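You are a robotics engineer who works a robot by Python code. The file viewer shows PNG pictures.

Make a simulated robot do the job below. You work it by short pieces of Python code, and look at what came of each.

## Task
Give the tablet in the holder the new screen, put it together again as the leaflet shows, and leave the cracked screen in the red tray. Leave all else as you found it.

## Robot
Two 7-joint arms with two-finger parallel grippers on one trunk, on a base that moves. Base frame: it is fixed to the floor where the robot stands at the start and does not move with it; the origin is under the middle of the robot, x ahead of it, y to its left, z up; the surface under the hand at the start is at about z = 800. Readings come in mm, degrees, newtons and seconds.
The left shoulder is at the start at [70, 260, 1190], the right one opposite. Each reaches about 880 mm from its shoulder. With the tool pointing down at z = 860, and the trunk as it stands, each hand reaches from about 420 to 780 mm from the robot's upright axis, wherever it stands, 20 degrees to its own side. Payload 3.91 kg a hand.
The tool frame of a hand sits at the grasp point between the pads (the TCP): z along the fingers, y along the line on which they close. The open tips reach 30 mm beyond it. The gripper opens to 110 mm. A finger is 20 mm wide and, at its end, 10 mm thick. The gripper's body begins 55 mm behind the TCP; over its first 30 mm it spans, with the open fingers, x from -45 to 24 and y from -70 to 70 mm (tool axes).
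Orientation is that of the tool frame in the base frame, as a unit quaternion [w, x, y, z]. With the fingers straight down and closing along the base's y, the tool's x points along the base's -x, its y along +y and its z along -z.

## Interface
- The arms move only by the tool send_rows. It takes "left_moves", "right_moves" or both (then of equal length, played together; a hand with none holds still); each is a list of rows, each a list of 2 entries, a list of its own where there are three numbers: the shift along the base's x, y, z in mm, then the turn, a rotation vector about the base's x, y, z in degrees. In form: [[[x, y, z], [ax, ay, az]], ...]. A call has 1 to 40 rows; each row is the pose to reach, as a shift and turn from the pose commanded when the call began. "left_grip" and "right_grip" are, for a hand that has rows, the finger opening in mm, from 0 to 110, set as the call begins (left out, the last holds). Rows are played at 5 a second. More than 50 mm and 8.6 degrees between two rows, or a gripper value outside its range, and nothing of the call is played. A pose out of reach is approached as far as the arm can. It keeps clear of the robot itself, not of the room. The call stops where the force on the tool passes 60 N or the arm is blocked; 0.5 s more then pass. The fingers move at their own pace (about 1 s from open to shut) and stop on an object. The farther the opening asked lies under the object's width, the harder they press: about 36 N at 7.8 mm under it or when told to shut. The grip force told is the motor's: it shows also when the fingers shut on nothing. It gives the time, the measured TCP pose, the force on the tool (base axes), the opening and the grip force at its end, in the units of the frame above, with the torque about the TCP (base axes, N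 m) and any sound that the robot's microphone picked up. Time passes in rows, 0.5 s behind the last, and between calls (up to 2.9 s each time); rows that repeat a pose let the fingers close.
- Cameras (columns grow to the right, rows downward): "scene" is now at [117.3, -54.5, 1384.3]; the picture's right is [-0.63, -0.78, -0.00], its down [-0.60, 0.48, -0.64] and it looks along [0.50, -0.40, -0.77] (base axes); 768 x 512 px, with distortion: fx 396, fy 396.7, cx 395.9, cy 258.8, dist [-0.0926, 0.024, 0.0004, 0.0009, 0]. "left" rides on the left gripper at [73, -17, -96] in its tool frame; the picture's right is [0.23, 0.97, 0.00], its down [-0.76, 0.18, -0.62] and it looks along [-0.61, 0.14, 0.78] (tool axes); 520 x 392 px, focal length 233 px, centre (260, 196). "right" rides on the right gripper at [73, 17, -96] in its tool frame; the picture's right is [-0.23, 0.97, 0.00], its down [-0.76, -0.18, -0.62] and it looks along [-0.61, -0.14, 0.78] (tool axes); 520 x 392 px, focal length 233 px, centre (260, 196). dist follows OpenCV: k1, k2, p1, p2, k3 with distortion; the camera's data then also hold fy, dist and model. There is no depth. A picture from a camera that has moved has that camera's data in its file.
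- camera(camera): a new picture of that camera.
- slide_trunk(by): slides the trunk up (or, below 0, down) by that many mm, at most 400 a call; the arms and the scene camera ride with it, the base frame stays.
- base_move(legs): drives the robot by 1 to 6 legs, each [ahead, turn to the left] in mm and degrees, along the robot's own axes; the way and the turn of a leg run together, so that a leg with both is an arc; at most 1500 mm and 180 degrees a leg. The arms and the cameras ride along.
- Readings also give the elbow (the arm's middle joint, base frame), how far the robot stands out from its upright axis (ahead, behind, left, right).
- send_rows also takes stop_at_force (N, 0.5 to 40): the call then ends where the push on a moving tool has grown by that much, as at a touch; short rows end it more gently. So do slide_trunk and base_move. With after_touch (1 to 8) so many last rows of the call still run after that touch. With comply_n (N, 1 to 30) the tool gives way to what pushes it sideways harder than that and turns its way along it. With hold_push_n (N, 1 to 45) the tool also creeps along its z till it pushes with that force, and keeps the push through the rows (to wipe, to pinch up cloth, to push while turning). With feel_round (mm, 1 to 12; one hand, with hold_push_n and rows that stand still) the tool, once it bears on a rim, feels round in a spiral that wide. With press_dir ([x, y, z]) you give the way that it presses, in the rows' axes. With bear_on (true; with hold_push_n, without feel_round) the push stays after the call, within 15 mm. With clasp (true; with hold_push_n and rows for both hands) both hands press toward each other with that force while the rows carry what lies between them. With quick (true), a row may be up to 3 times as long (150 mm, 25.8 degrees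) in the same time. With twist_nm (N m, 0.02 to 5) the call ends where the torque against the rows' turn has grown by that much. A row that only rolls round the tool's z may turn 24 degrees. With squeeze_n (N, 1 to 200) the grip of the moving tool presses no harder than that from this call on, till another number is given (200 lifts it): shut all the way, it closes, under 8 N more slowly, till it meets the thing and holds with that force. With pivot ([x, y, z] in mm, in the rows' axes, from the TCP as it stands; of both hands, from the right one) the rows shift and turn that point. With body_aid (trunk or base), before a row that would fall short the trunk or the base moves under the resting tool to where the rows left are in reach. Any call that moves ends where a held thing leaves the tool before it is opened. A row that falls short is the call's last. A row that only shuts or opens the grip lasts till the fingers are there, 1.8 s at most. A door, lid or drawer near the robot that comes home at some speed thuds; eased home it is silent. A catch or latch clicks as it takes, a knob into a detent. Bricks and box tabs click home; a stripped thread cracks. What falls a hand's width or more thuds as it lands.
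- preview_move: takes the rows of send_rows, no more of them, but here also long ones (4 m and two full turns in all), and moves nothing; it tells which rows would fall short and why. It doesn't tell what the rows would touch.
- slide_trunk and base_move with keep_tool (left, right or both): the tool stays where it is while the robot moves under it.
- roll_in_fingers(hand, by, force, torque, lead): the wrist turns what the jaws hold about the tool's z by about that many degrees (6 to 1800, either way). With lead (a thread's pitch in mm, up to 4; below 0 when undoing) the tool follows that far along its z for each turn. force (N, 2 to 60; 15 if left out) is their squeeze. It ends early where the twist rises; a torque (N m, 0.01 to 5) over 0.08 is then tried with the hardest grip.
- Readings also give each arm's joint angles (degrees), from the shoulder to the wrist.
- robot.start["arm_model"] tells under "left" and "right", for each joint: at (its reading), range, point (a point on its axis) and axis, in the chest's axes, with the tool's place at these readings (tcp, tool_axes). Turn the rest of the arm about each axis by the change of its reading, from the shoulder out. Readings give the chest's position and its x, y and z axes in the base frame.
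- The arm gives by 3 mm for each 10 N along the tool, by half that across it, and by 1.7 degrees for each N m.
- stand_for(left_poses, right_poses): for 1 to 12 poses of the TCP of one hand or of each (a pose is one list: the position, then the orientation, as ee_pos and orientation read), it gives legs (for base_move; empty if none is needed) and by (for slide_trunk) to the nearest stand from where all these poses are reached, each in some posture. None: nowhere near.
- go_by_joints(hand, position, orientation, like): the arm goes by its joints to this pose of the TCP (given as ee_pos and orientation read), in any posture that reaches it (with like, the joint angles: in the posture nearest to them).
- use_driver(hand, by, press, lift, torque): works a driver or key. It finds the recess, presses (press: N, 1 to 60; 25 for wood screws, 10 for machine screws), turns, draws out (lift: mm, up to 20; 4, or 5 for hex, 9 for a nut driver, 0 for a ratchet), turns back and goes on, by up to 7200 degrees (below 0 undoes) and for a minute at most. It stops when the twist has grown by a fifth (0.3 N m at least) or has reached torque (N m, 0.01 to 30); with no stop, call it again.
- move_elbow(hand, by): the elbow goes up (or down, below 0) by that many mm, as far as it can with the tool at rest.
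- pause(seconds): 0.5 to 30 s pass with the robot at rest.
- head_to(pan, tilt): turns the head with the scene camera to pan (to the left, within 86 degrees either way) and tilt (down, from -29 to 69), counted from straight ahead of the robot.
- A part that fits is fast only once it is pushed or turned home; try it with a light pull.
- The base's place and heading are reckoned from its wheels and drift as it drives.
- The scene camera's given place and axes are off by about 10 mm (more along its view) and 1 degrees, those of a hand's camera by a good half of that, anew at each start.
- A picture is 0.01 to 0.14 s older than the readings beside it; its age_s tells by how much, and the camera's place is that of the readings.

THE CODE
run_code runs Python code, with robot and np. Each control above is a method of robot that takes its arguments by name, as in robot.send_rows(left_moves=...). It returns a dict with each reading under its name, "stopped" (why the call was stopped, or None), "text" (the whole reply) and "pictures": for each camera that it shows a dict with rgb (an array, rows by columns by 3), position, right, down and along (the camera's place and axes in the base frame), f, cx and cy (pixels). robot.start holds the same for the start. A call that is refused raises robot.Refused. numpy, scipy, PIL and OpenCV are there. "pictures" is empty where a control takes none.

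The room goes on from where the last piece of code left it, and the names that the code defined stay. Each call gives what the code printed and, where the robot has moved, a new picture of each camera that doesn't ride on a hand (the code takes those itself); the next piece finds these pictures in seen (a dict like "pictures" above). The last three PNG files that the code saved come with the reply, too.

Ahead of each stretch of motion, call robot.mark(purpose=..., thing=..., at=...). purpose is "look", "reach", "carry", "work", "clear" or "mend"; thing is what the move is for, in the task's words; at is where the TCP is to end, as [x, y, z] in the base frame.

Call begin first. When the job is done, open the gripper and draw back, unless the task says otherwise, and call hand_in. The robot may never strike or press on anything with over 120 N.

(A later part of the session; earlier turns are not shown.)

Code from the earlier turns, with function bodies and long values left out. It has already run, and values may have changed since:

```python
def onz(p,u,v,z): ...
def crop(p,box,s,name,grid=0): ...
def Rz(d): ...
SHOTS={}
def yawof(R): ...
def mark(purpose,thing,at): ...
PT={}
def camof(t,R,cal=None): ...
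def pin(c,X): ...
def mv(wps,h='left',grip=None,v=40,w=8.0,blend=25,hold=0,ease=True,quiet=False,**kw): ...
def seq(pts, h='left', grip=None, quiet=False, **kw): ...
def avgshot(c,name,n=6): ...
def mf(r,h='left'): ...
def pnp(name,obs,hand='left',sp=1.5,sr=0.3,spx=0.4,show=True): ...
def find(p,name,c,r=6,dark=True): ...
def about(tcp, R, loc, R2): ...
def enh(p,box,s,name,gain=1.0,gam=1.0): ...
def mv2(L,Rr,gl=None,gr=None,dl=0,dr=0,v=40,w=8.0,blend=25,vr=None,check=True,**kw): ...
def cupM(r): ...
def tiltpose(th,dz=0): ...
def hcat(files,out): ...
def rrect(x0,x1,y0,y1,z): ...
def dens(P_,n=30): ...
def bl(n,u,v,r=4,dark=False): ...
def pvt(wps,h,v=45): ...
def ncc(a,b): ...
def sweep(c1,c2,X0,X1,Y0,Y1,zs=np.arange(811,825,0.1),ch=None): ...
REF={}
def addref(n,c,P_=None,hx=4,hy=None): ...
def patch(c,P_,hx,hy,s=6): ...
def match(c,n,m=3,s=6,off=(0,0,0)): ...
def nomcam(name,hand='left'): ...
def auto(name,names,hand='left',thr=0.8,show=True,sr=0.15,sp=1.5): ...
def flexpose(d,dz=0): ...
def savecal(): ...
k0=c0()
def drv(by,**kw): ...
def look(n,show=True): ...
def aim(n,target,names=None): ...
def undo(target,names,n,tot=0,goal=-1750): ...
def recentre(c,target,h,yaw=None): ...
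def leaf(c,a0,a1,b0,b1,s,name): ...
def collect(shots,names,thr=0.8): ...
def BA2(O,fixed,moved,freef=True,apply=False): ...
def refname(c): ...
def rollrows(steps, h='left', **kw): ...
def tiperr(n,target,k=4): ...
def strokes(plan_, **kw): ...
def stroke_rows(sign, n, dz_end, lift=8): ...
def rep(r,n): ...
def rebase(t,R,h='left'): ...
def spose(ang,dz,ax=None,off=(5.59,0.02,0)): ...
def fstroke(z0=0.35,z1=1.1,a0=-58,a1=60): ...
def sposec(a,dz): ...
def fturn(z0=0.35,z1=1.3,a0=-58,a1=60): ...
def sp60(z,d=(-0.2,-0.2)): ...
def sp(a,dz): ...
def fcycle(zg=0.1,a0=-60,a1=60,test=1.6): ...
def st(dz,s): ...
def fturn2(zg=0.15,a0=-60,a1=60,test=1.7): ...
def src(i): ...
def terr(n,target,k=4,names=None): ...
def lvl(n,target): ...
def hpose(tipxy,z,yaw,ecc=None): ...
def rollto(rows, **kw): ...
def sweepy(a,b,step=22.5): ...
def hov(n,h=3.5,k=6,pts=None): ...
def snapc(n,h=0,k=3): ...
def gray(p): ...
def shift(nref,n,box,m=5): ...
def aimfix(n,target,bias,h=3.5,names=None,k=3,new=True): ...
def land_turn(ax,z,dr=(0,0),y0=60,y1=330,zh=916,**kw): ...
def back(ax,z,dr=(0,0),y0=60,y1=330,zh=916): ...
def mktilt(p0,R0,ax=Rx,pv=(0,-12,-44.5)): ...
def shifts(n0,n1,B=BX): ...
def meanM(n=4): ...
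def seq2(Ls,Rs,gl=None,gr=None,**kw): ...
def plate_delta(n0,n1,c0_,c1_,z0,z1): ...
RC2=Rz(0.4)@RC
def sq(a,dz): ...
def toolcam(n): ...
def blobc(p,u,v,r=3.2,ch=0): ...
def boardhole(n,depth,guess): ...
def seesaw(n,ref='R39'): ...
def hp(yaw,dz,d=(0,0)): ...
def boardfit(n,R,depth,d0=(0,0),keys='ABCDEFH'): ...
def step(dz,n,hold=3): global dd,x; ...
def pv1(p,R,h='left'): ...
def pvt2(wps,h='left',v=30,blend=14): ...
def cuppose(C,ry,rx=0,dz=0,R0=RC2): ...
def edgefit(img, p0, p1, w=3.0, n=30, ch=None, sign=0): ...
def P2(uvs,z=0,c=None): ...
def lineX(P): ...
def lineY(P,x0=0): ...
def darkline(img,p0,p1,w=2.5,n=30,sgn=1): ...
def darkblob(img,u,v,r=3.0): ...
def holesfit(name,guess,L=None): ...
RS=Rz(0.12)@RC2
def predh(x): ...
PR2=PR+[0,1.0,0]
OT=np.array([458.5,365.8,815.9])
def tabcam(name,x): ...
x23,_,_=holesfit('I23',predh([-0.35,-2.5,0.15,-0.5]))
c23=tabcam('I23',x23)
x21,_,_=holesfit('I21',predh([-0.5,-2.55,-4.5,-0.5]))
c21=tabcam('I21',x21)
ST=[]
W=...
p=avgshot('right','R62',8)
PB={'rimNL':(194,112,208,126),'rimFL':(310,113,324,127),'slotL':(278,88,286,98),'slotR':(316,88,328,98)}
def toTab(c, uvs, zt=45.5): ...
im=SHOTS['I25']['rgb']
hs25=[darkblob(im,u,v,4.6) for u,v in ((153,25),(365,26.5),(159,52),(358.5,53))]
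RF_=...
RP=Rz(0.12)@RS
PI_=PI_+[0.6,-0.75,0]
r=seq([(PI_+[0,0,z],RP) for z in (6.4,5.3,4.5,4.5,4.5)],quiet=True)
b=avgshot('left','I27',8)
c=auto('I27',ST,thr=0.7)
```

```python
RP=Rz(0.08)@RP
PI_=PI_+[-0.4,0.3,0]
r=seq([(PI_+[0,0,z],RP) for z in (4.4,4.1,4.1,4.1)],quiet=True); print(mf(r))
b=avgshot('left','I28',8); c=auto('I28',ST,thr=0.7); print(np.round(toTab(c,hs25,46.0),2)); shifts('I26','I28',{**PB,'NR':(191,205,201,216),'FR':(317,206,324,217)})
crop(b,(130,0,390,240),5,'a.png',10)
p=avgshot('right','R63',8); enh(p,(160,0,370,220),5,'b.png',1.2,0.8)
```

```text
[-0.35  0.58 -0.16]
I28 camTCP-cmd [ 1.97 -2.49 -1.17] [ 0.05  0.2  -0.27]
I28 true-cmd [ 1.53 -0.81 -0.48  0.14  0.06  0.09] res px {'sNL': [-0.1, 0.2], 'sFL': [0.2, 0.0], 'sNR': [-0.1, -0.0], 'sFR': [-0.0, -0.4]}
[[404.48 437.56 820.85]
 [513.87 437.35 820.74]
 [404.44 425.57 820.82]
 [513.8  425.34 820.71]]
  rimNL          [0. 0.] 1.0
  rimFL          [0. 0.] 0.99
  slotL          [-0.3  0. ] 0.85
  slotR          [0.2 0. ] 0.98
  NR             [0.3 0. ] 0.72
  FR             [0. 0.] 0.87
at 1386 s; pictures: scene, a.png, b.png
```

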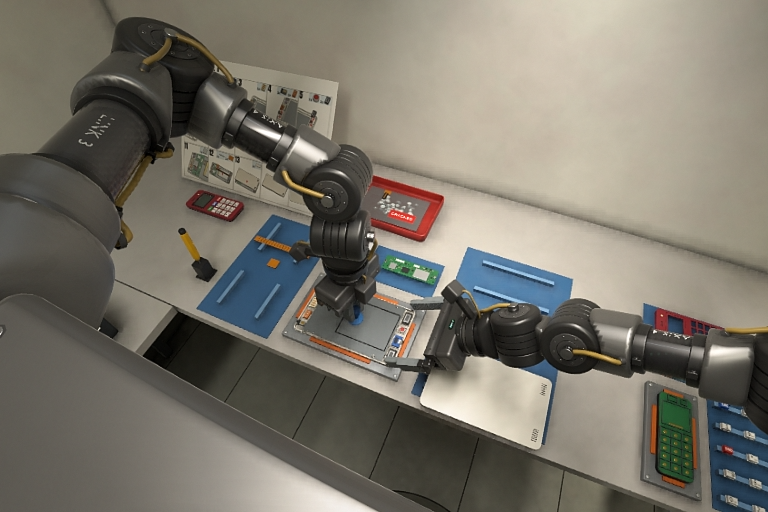

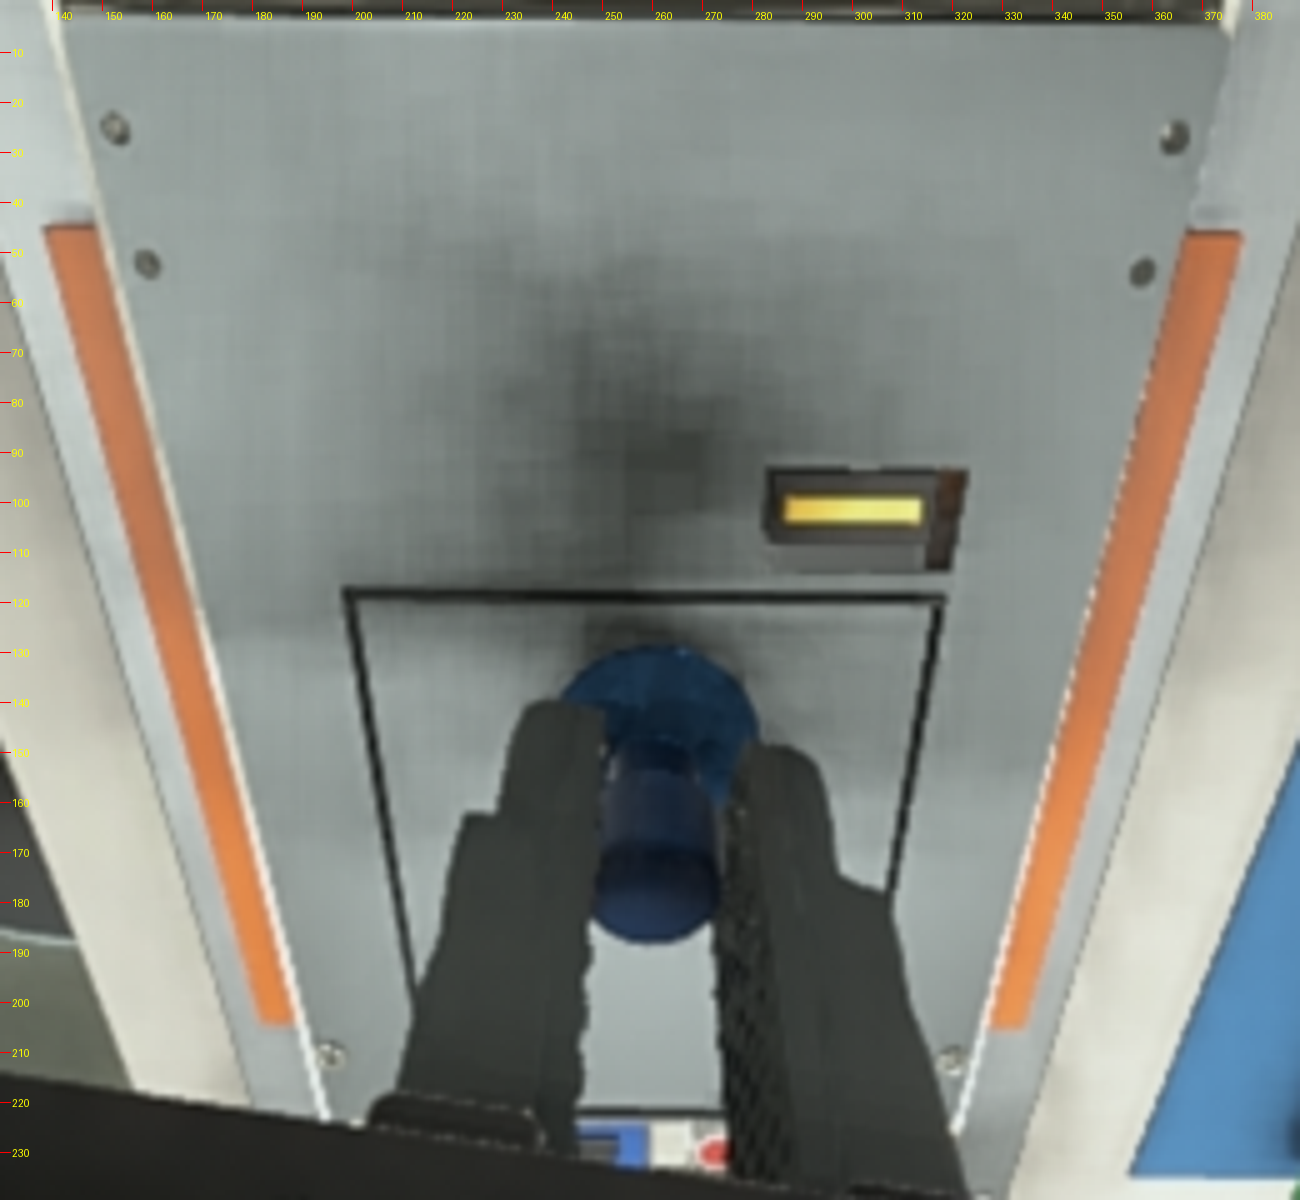

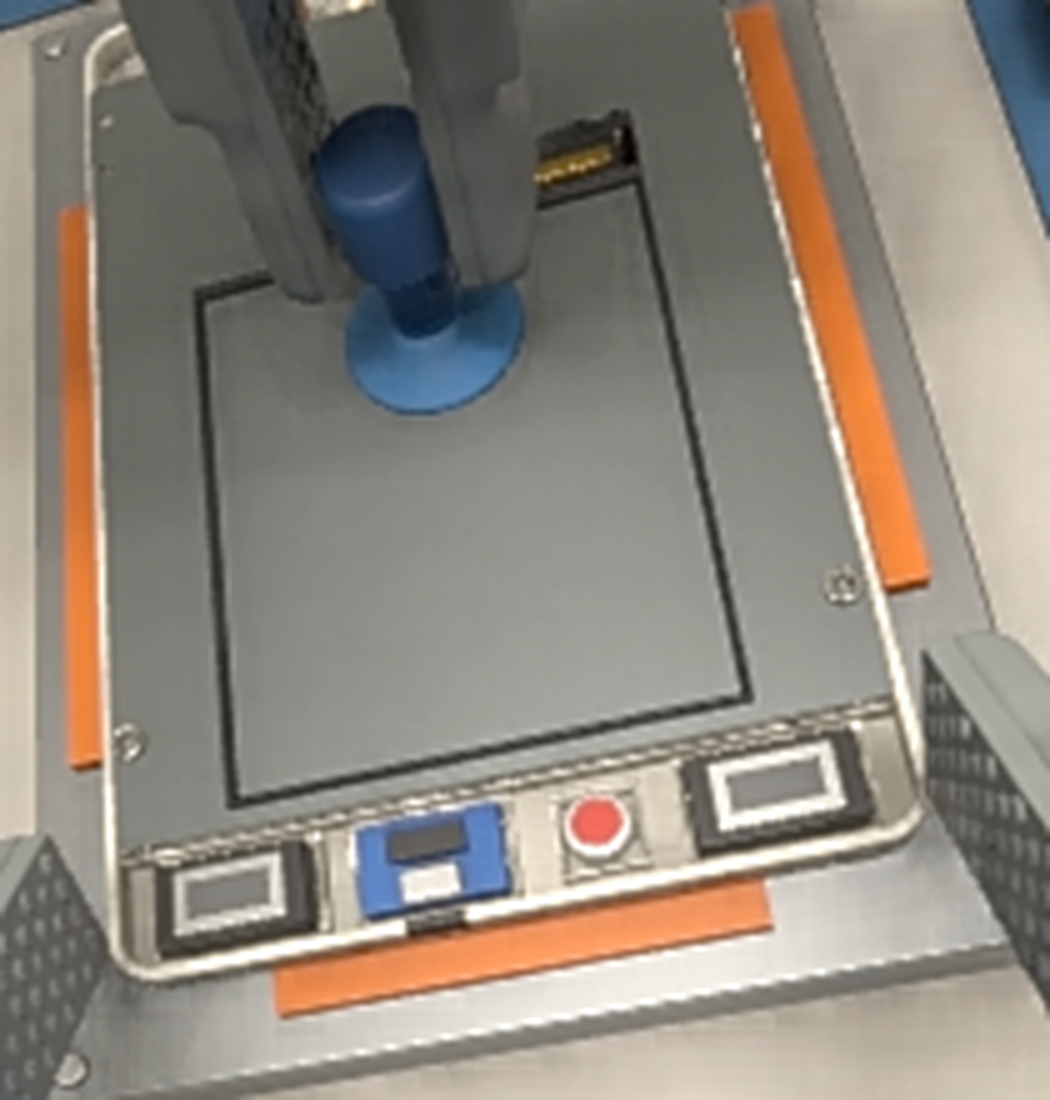

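```python
RP=Rz(0.08)@RP
PI_=PI_+[-0.5,0.35,0]
r=seq([(PI_+[0,0,z],RP) for z in (3.9,3.7,3.7,3.7)],quiet=True); print(mf(r))
b=avgshot('left','I29',8); c=auto('I29',ST,thr=0.7); print(np.round(toTab(c,hs25,46.0),2)); shifts('I26','I29',{**PB,'NR':(191,205,201,216),'FR':(317,206,324,217)})
crop(b,(130,0,390,240),5,'a.png',10)
```

```text
[ 0.08 -0.38 -0.87]
I29 camTCP-cmd [ 2.21 -0.97 -1.  ] [0.07 0.23 0.22]
I29 true-cmd [ 0.87 -0.5  -0.56  0.14  0.07  0.48] res px {'sNL': [-0.1, 0.3], 'sFL': [0.2, -0.1], 'sNR': [0.1, -0.0], 'sFR': [-0.1, -0.3]}
[[402.75 437.76 820.37]
 [512.14 438.44 820.24]
 [402.81 425.77 820.34]
 [512.18 426.43 820.21]]
  rimNL          [0.  0.2] 0.99
  rimFL          [0. 0.] 0.99
  slotL          [ 1.5 -0.3] 0.83
  slotR          [0.3 0.2] 0.98
  NR             [0.3 0. ] 0.75
  FR             [0.  0.2] 0.72
at 1387 s; pictures: scene, a.png
```

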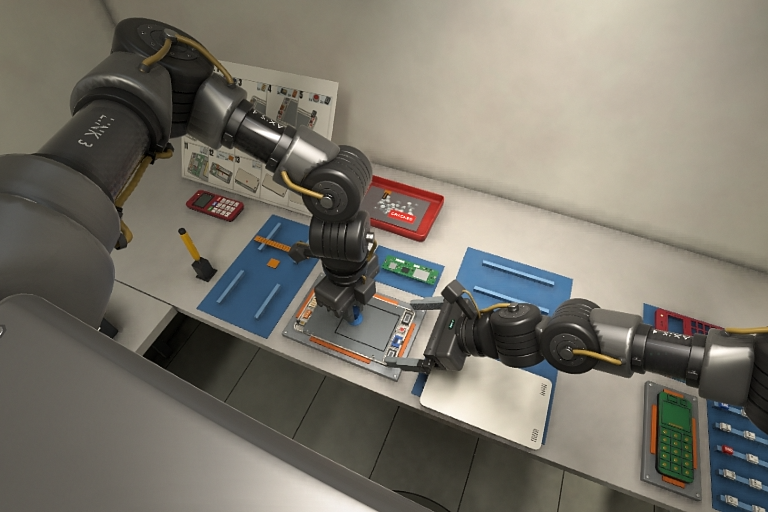

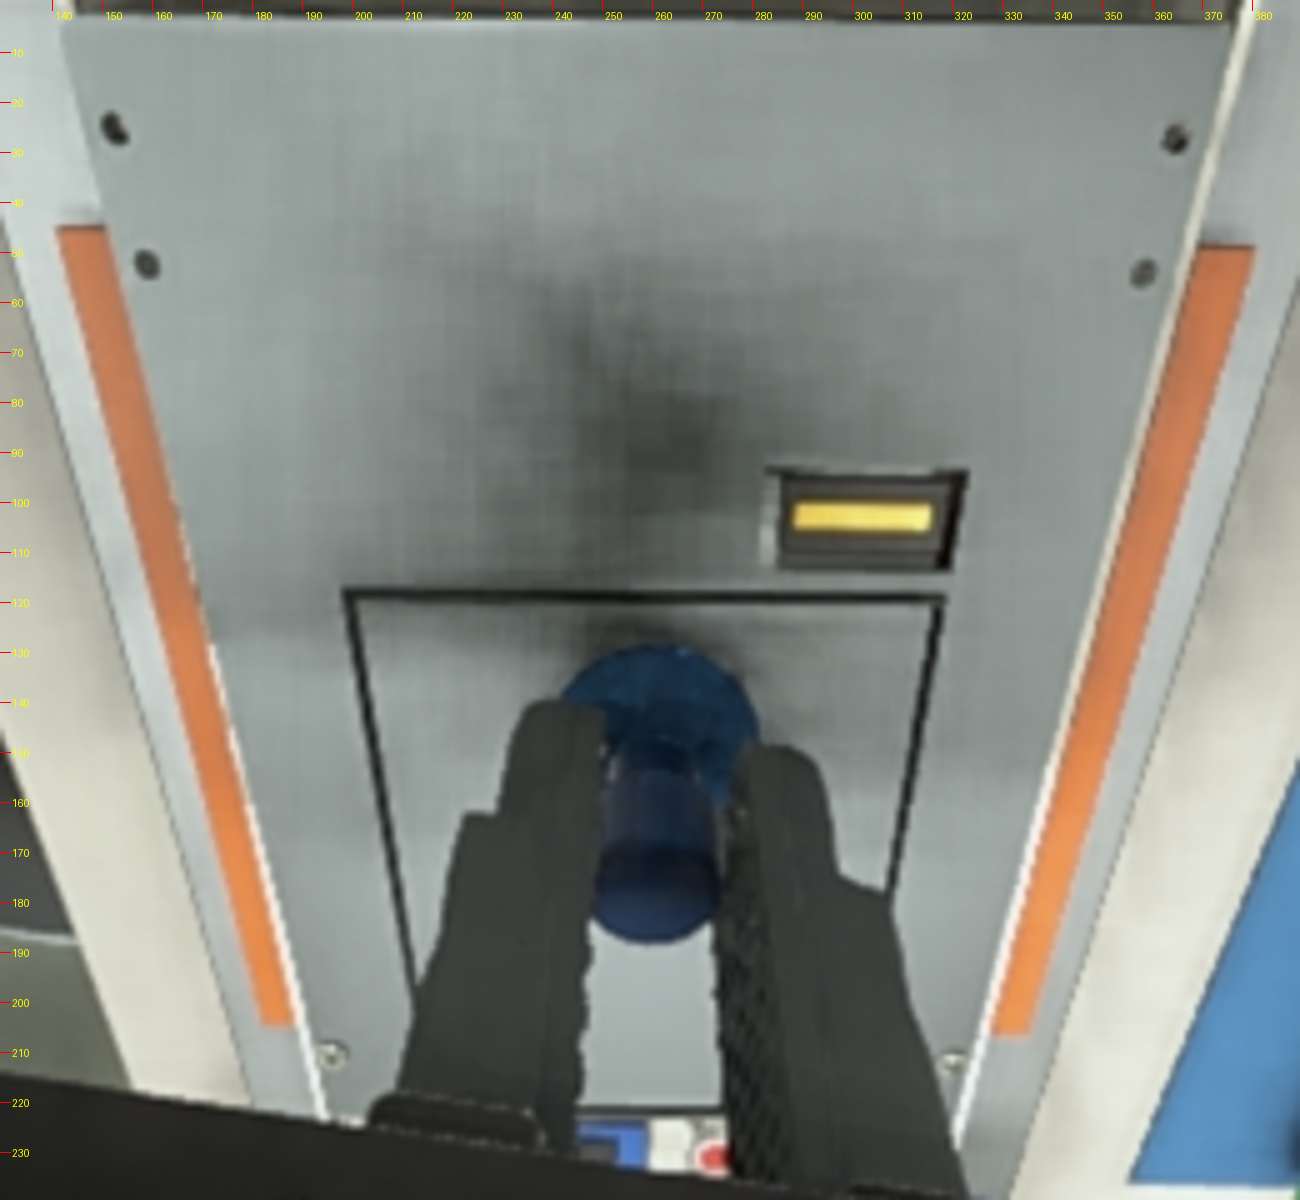

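```python
RP=Rz(0.2)@RC2
PI_=PI_+[0.55,-0.3,0]
r=seq([(PI_+[0,0,z],RP) for z in (3.6,3.4,3.4,3.4)],quiet=True); print(mf(r))
b=avgshot('left','I30',8); c=auto('I30',ST,thr=0.7); print(np.round(toTab(c,hs25,46.0),2)); shifts('I26','I30',{**PB,'NR':(191,205,201,216),'FR':(317,206,324,217)})
crop(b,(130,0,390,240),5,'a.png',10)
```

```text
[ 0.04  0.46 -0.62]
I30 camTCP-cmd [ 0.91 -1.83 -2.11] [0.09 0.19 0.37]
I30 true-cmd [ 0.97 -0.78 -0.66  0.09  0.12  0.61] res px {'sNL': [-0.1, 0.2], 'sFL': [0.1, -0.1], 'sNR': [0.1, 0.2], 'sFR': [-0.2, -0.4]}
[[403.45 437.21 819.95]
 [512.84 437.75 819.73]
 [403.5  425.22 819.94]
 [512.86 425.75 819.71]]
  rimNL          [0. 0.] 0.99
  rimFL          [0.2 0.2] 0.97
  slotL          [0. 0.] 0.89
  slotR          [0.5 0.5] 0.92
  NR             [-0.2  0. ] 0.82
  FR             [-0.3  0. ] 0.78
at 1388 s; pictures: scene, a.png
```

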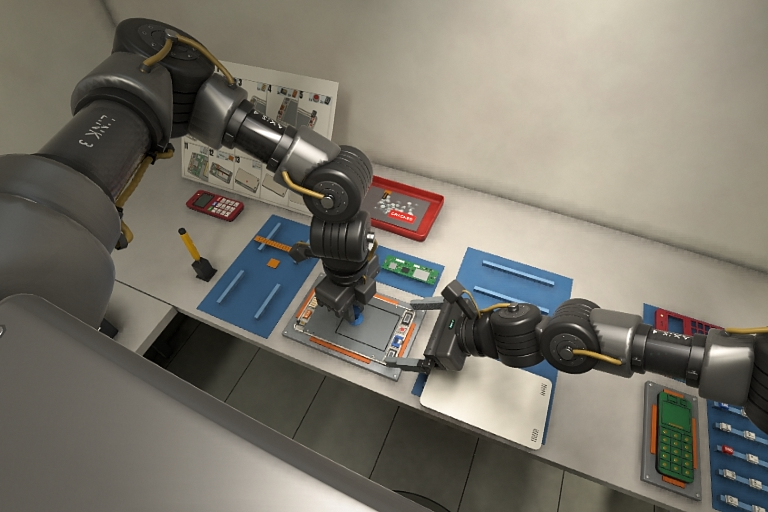

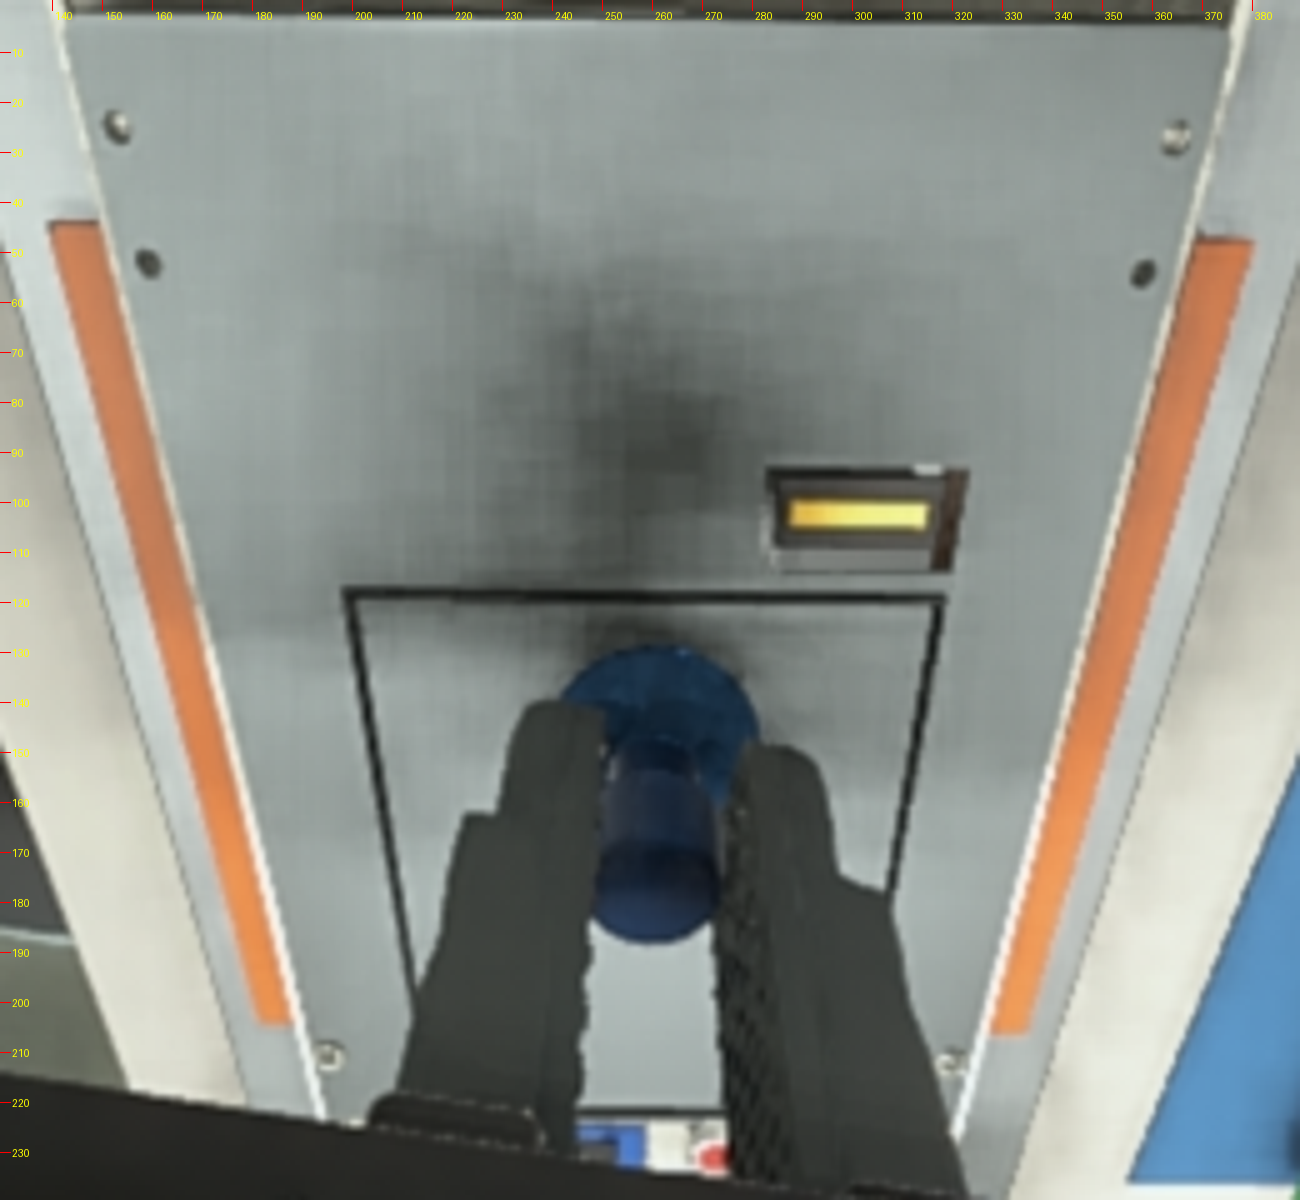

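```python
RP=Rz(0.1)@RC2
PI_=PI_+[0,0.25,0]
r=seq([(PI_+[0,0,z],RP) for z in (3.0,2.5,2.0,1.6,1.6,1.6,1.6)],quiet=True); print(mf(r),cupM(r),r.get('heard'))
b=avgshot('left','I31',8); c=auto('I31',ST,thr=0.7); print(np.round(toTab(c,hs25,46.0),2)); shifts('I26','I31',{**PB,'NR':(191,205,201,216),'FR':(317,206,324,217)})
crop(b,(130,0,390,240),5,'a.png',10)
p=avgshot('right','R64',8); enh(p,(160,0,370,220),5,'b.png',1.2,0.8)
```

```text
[-0.08  0.25 -0.34] [ 0.01 -0.    0.02] None
I31 camTCP-cmd [ 2.87 -1.97 -1.26] [0.04 0.27 0.02]
I31 true-cmd [ 1.09 -0.86 -0.42  0.13  0.09  0.28] res px {'sNL': [-0.1, 0.2], 'sFL': [0.1, 0.0], 'sNR': [0.1, 0.1], 'sFR': [-0.0, -0.4]}
[[404.1  437.84 818.43]
 [513.49 437.57 818.25]
 [404.06 425.85 818.4 ]
 [513.42 425.56 818.23]]
  rimNL          [0.  0.2] 1.0
  rimFL          [0.2 0. ] 0.94
  slotL          [0. 0.] 0.91
  slotR          [0. 1.] 0.82
  NR             [0.  1.7] 0.71
  FR             [0.2 1. ] 0.74
at 1390 s; pictures: scene, a.png, b.png
```

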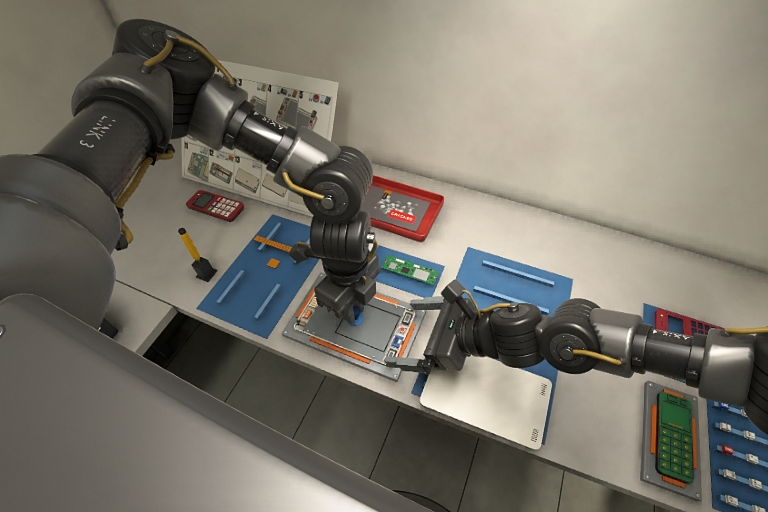

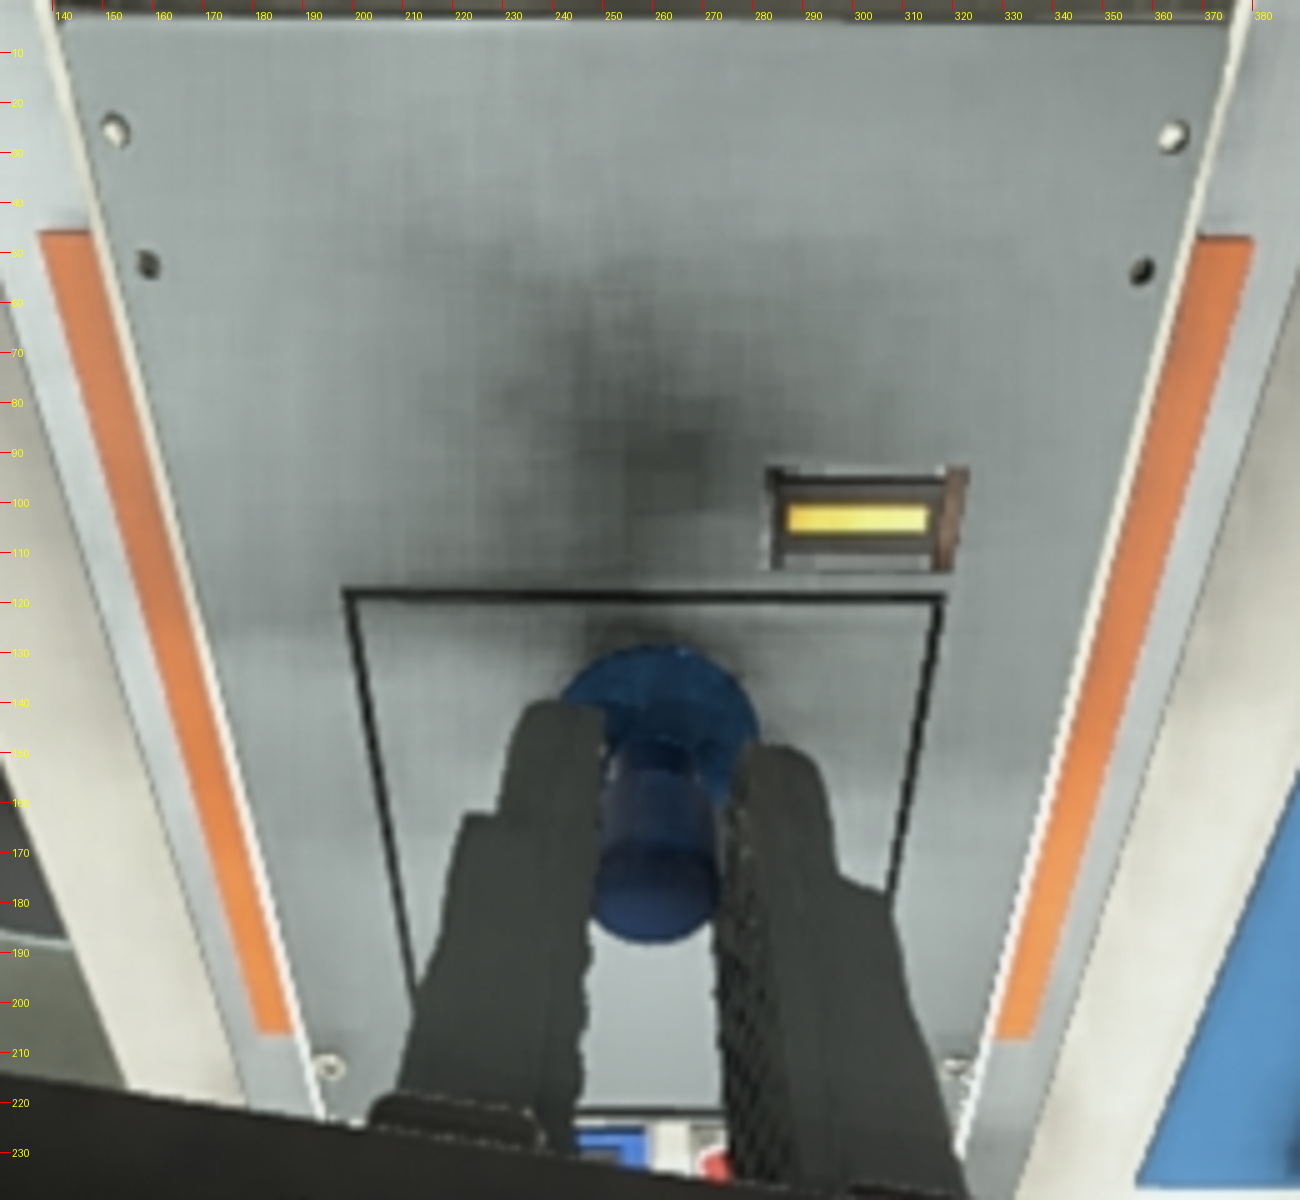

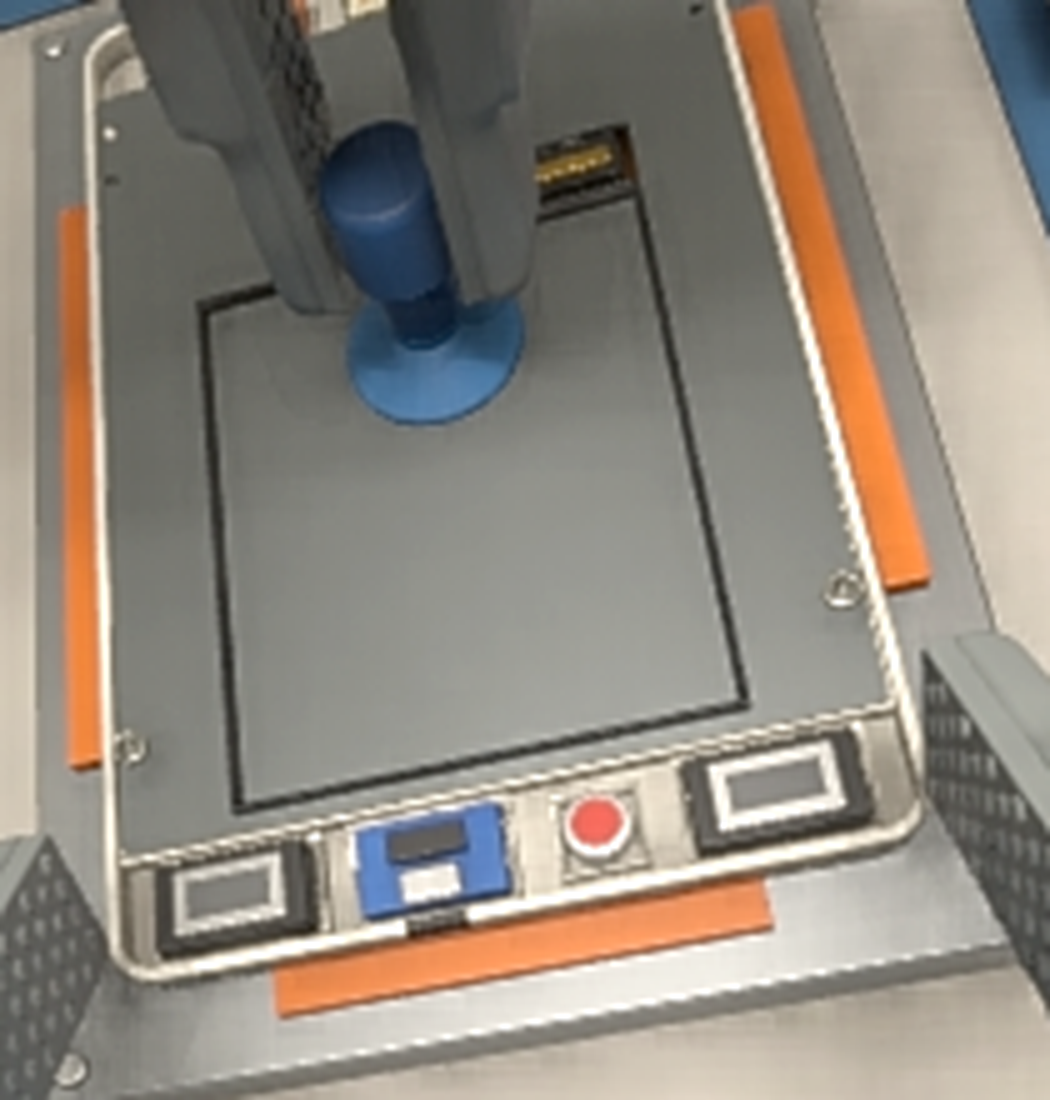

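```python
fs=[]
for n in ('R61','R62','R63','R64'):
    for k,box in enumerate(((176,138,198,160),(317,106,339,128))):
        enh(SHOTS[n],box,10,'%s_%d.png'%(n,k),1.2,1.0); fs.append('%s_%d.png'%(n,k))
hcat(fs,'a.png')
fs=[]
for n in ('I26','I28','I30','I31'):
    for k,box in enumerate(((186,202,206,222),(311,202,331,222))):
        enh(SHOTS[n],box,11,'%s_%d.png'%(n,k),1.0,1.2); fs.append('%s_%d.png'%(n,k))
hcat(fs,'b.png')
# right camera pose in the tablet frame, from R61 (frame holes and stops)
im=SHOTS['R61']['rgb']
for n,(u,v) in dict(NR=(187.7,151.6),FR=(327.5,120.8),NL=(183.6,38.8),FL=(298.7,4.6)).items():
    uv=darkblob(im,u,v,2.2) if v>7 else np.array([u,v]); print(n,uv); PT['t'+n]=OT+[(-1 if n[0]=='N' else 1)*54.72,(60 if n[1]=='L' else -60),0]
    globals().setdefault('OBS61',{})['t'+n]=uv
cR=pnp('R61',OBS61,'right',sp=3,sr=0.5,spx=0.2)
for z in (817.6,818.6,819.7,820.7,821.7,822.7):
    print(z,np.round(pin(cR,PT['tNR']*[1,1,0]+[0,0,z]),1),np.round(pin(cR,PT['tFR']*[1,1,0]+[0,0,z]),1),'|',np.round(pin(c,PT['tNR']*[1,1,0]+[0,0,z]),1),np.round(pin(c,PT['tFR']*[1,1,0]+[0,0,z]),1))
```

```text
NR [187.52 151.28]
FR [327.5  120.67]
NL [183.25  38.7 ]
FL [298.7   4.6]
R61 true-cmd [ 3.01  1.22 -1.15 -0.26  0.12  0.45] res px {'tNR': [-0.0, -0.0], 'tFR': [0.1, 0.0], 'tNL': [0.1, -0.0], 'tFL': [-0.1, 0.0]}
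817.6 [186.5 150.3] [327.8 119.3] | [195.8 211.1] [320.3 211.8]
818.6 [185.8 149.7] [327.9 118.5] | [195.5 211.8] [320.6 212.6]
819.7 [185.1 149.1] [328.  117.6] | [195.2 212.7] [320.8 213.4]
820.7 [184.5 148.5] [328.1 116.8] | [195.  213.5] [321.1 214.2]
821.7 [183.9 147.9] [328.3 115.9] | [194.7 214.3] [321.3 215. ]
822.7 [183.2 147.3] [328.4 115.1] | [194.5 215.1] [321.5 215.9]
at 1390 s; pictures: a.png, b.png
```

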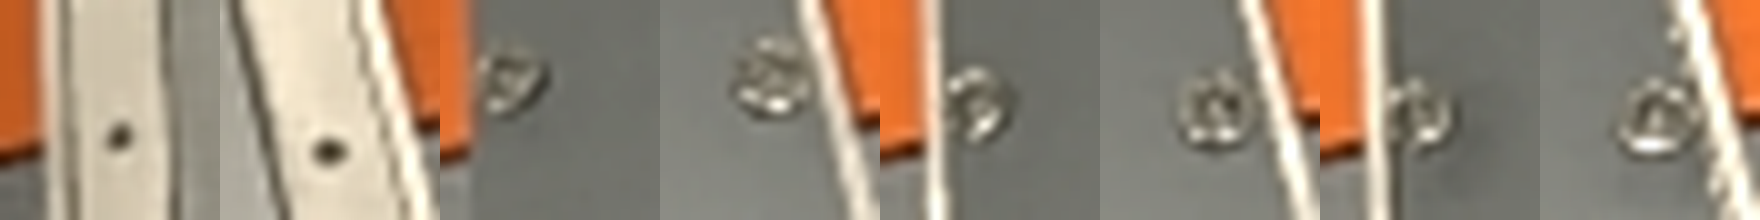

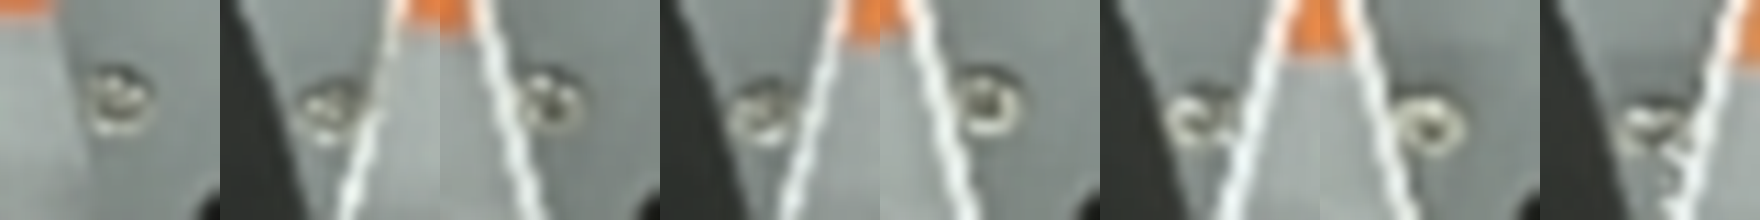

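```python
PI_=PI_+[-0.1,0,0]
r=seq([(PI_+[0,0,z],RP) for z in (1.0,0.3,-0.6,-1.6,-2.4,-2.8,-2.8,-2.8)],quiet=True); print(mf(r),cupM(r),r.get('heard'))
b=avgshot('left','I32',8); c=auto('I32',ST,thr=0.7); print(np.round(toTab(c,hs25,45.7),2)); shifts('I26','I32',{**PB,'NR':(191,205,201,216),'FR':(317,206,324,217)})
crop(SHOTS['I3'],(120,0,420,240),3,'t1.png',10); crop(b,(120,0,420,240),3,'t2.png',10); hcat(['t1.png','t2.png'],'a.png')
p=avgshot('right','R65',10); enh(p,(160,0,370,220),5,'b.png',1.2,0.8)
fs=[]
for n in ('R64','R65'):
    for k,box in enumerate(((176,138,198,160),(317,106,339,128))):
        enh(SHOTS[n],box,10,'%s_%d.png'%(n,k),1.2,1.0); fs.append('%s_%d.png'%(n,k))
for n in ('I3','I32'):
    for k,box in enumerate(((186,202,206,222),(311,202,331,222))):
        enh(SHOTS[n],box,11,'%s_%d.png'%(n,k),1.0,1.2); fs.append('%s_%d.png'%(n,k))
hcat(fs,'c.png')
for z in (818.6,819.7,820.7):
    print(z,np.round(pin(c,PT['tNR']*[1,1,0]+[0,0,z]),1),np.round(pin(c,PT['tFR']*[1,1,0]+[0,0,z]),1))
```

```text
[1.79 2.5  5.75] [-0.1   0.01  0.  ] None
I32 camTCP-cmd [ 0.86 -2.2   2.49] [ 0.01  0.08 -0.1 ]
I32 true-cmd [ 1.11 -0.69  2.38  0.08  0.07  0.25] res px {'sNL': [-0.2, 0.1], 'sFL': [0.1, 0.0], 'sNR': [0.2, 0.1], 'sFR': [-0.0, -0.2]}
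[[404.19 438.02 817.04]
 [513.36 437.68 816.91]
 [404.14 426.04 817.03]
 [513.28 425.7  816.9 ]]
  rimNL          [0.  0.2] 1.0
  rimFL          [0.  0.7] 0.68
  slotL          [2.7 2.7] 0.72
  slotR          [-3.7  2.8] 0.84
  NR             [-0.3  3. ] 0.79
  FR             [0.3 2.5] 0.72
818.6 [195.3 213.2] [321.  213.9]
819.7 [195.  214.1] [321.3 214.8]
820.7 [194.7 214.9] [321.5 215.6]
at 1391 s; pictures: scene, a.png, b.png, c.png
```

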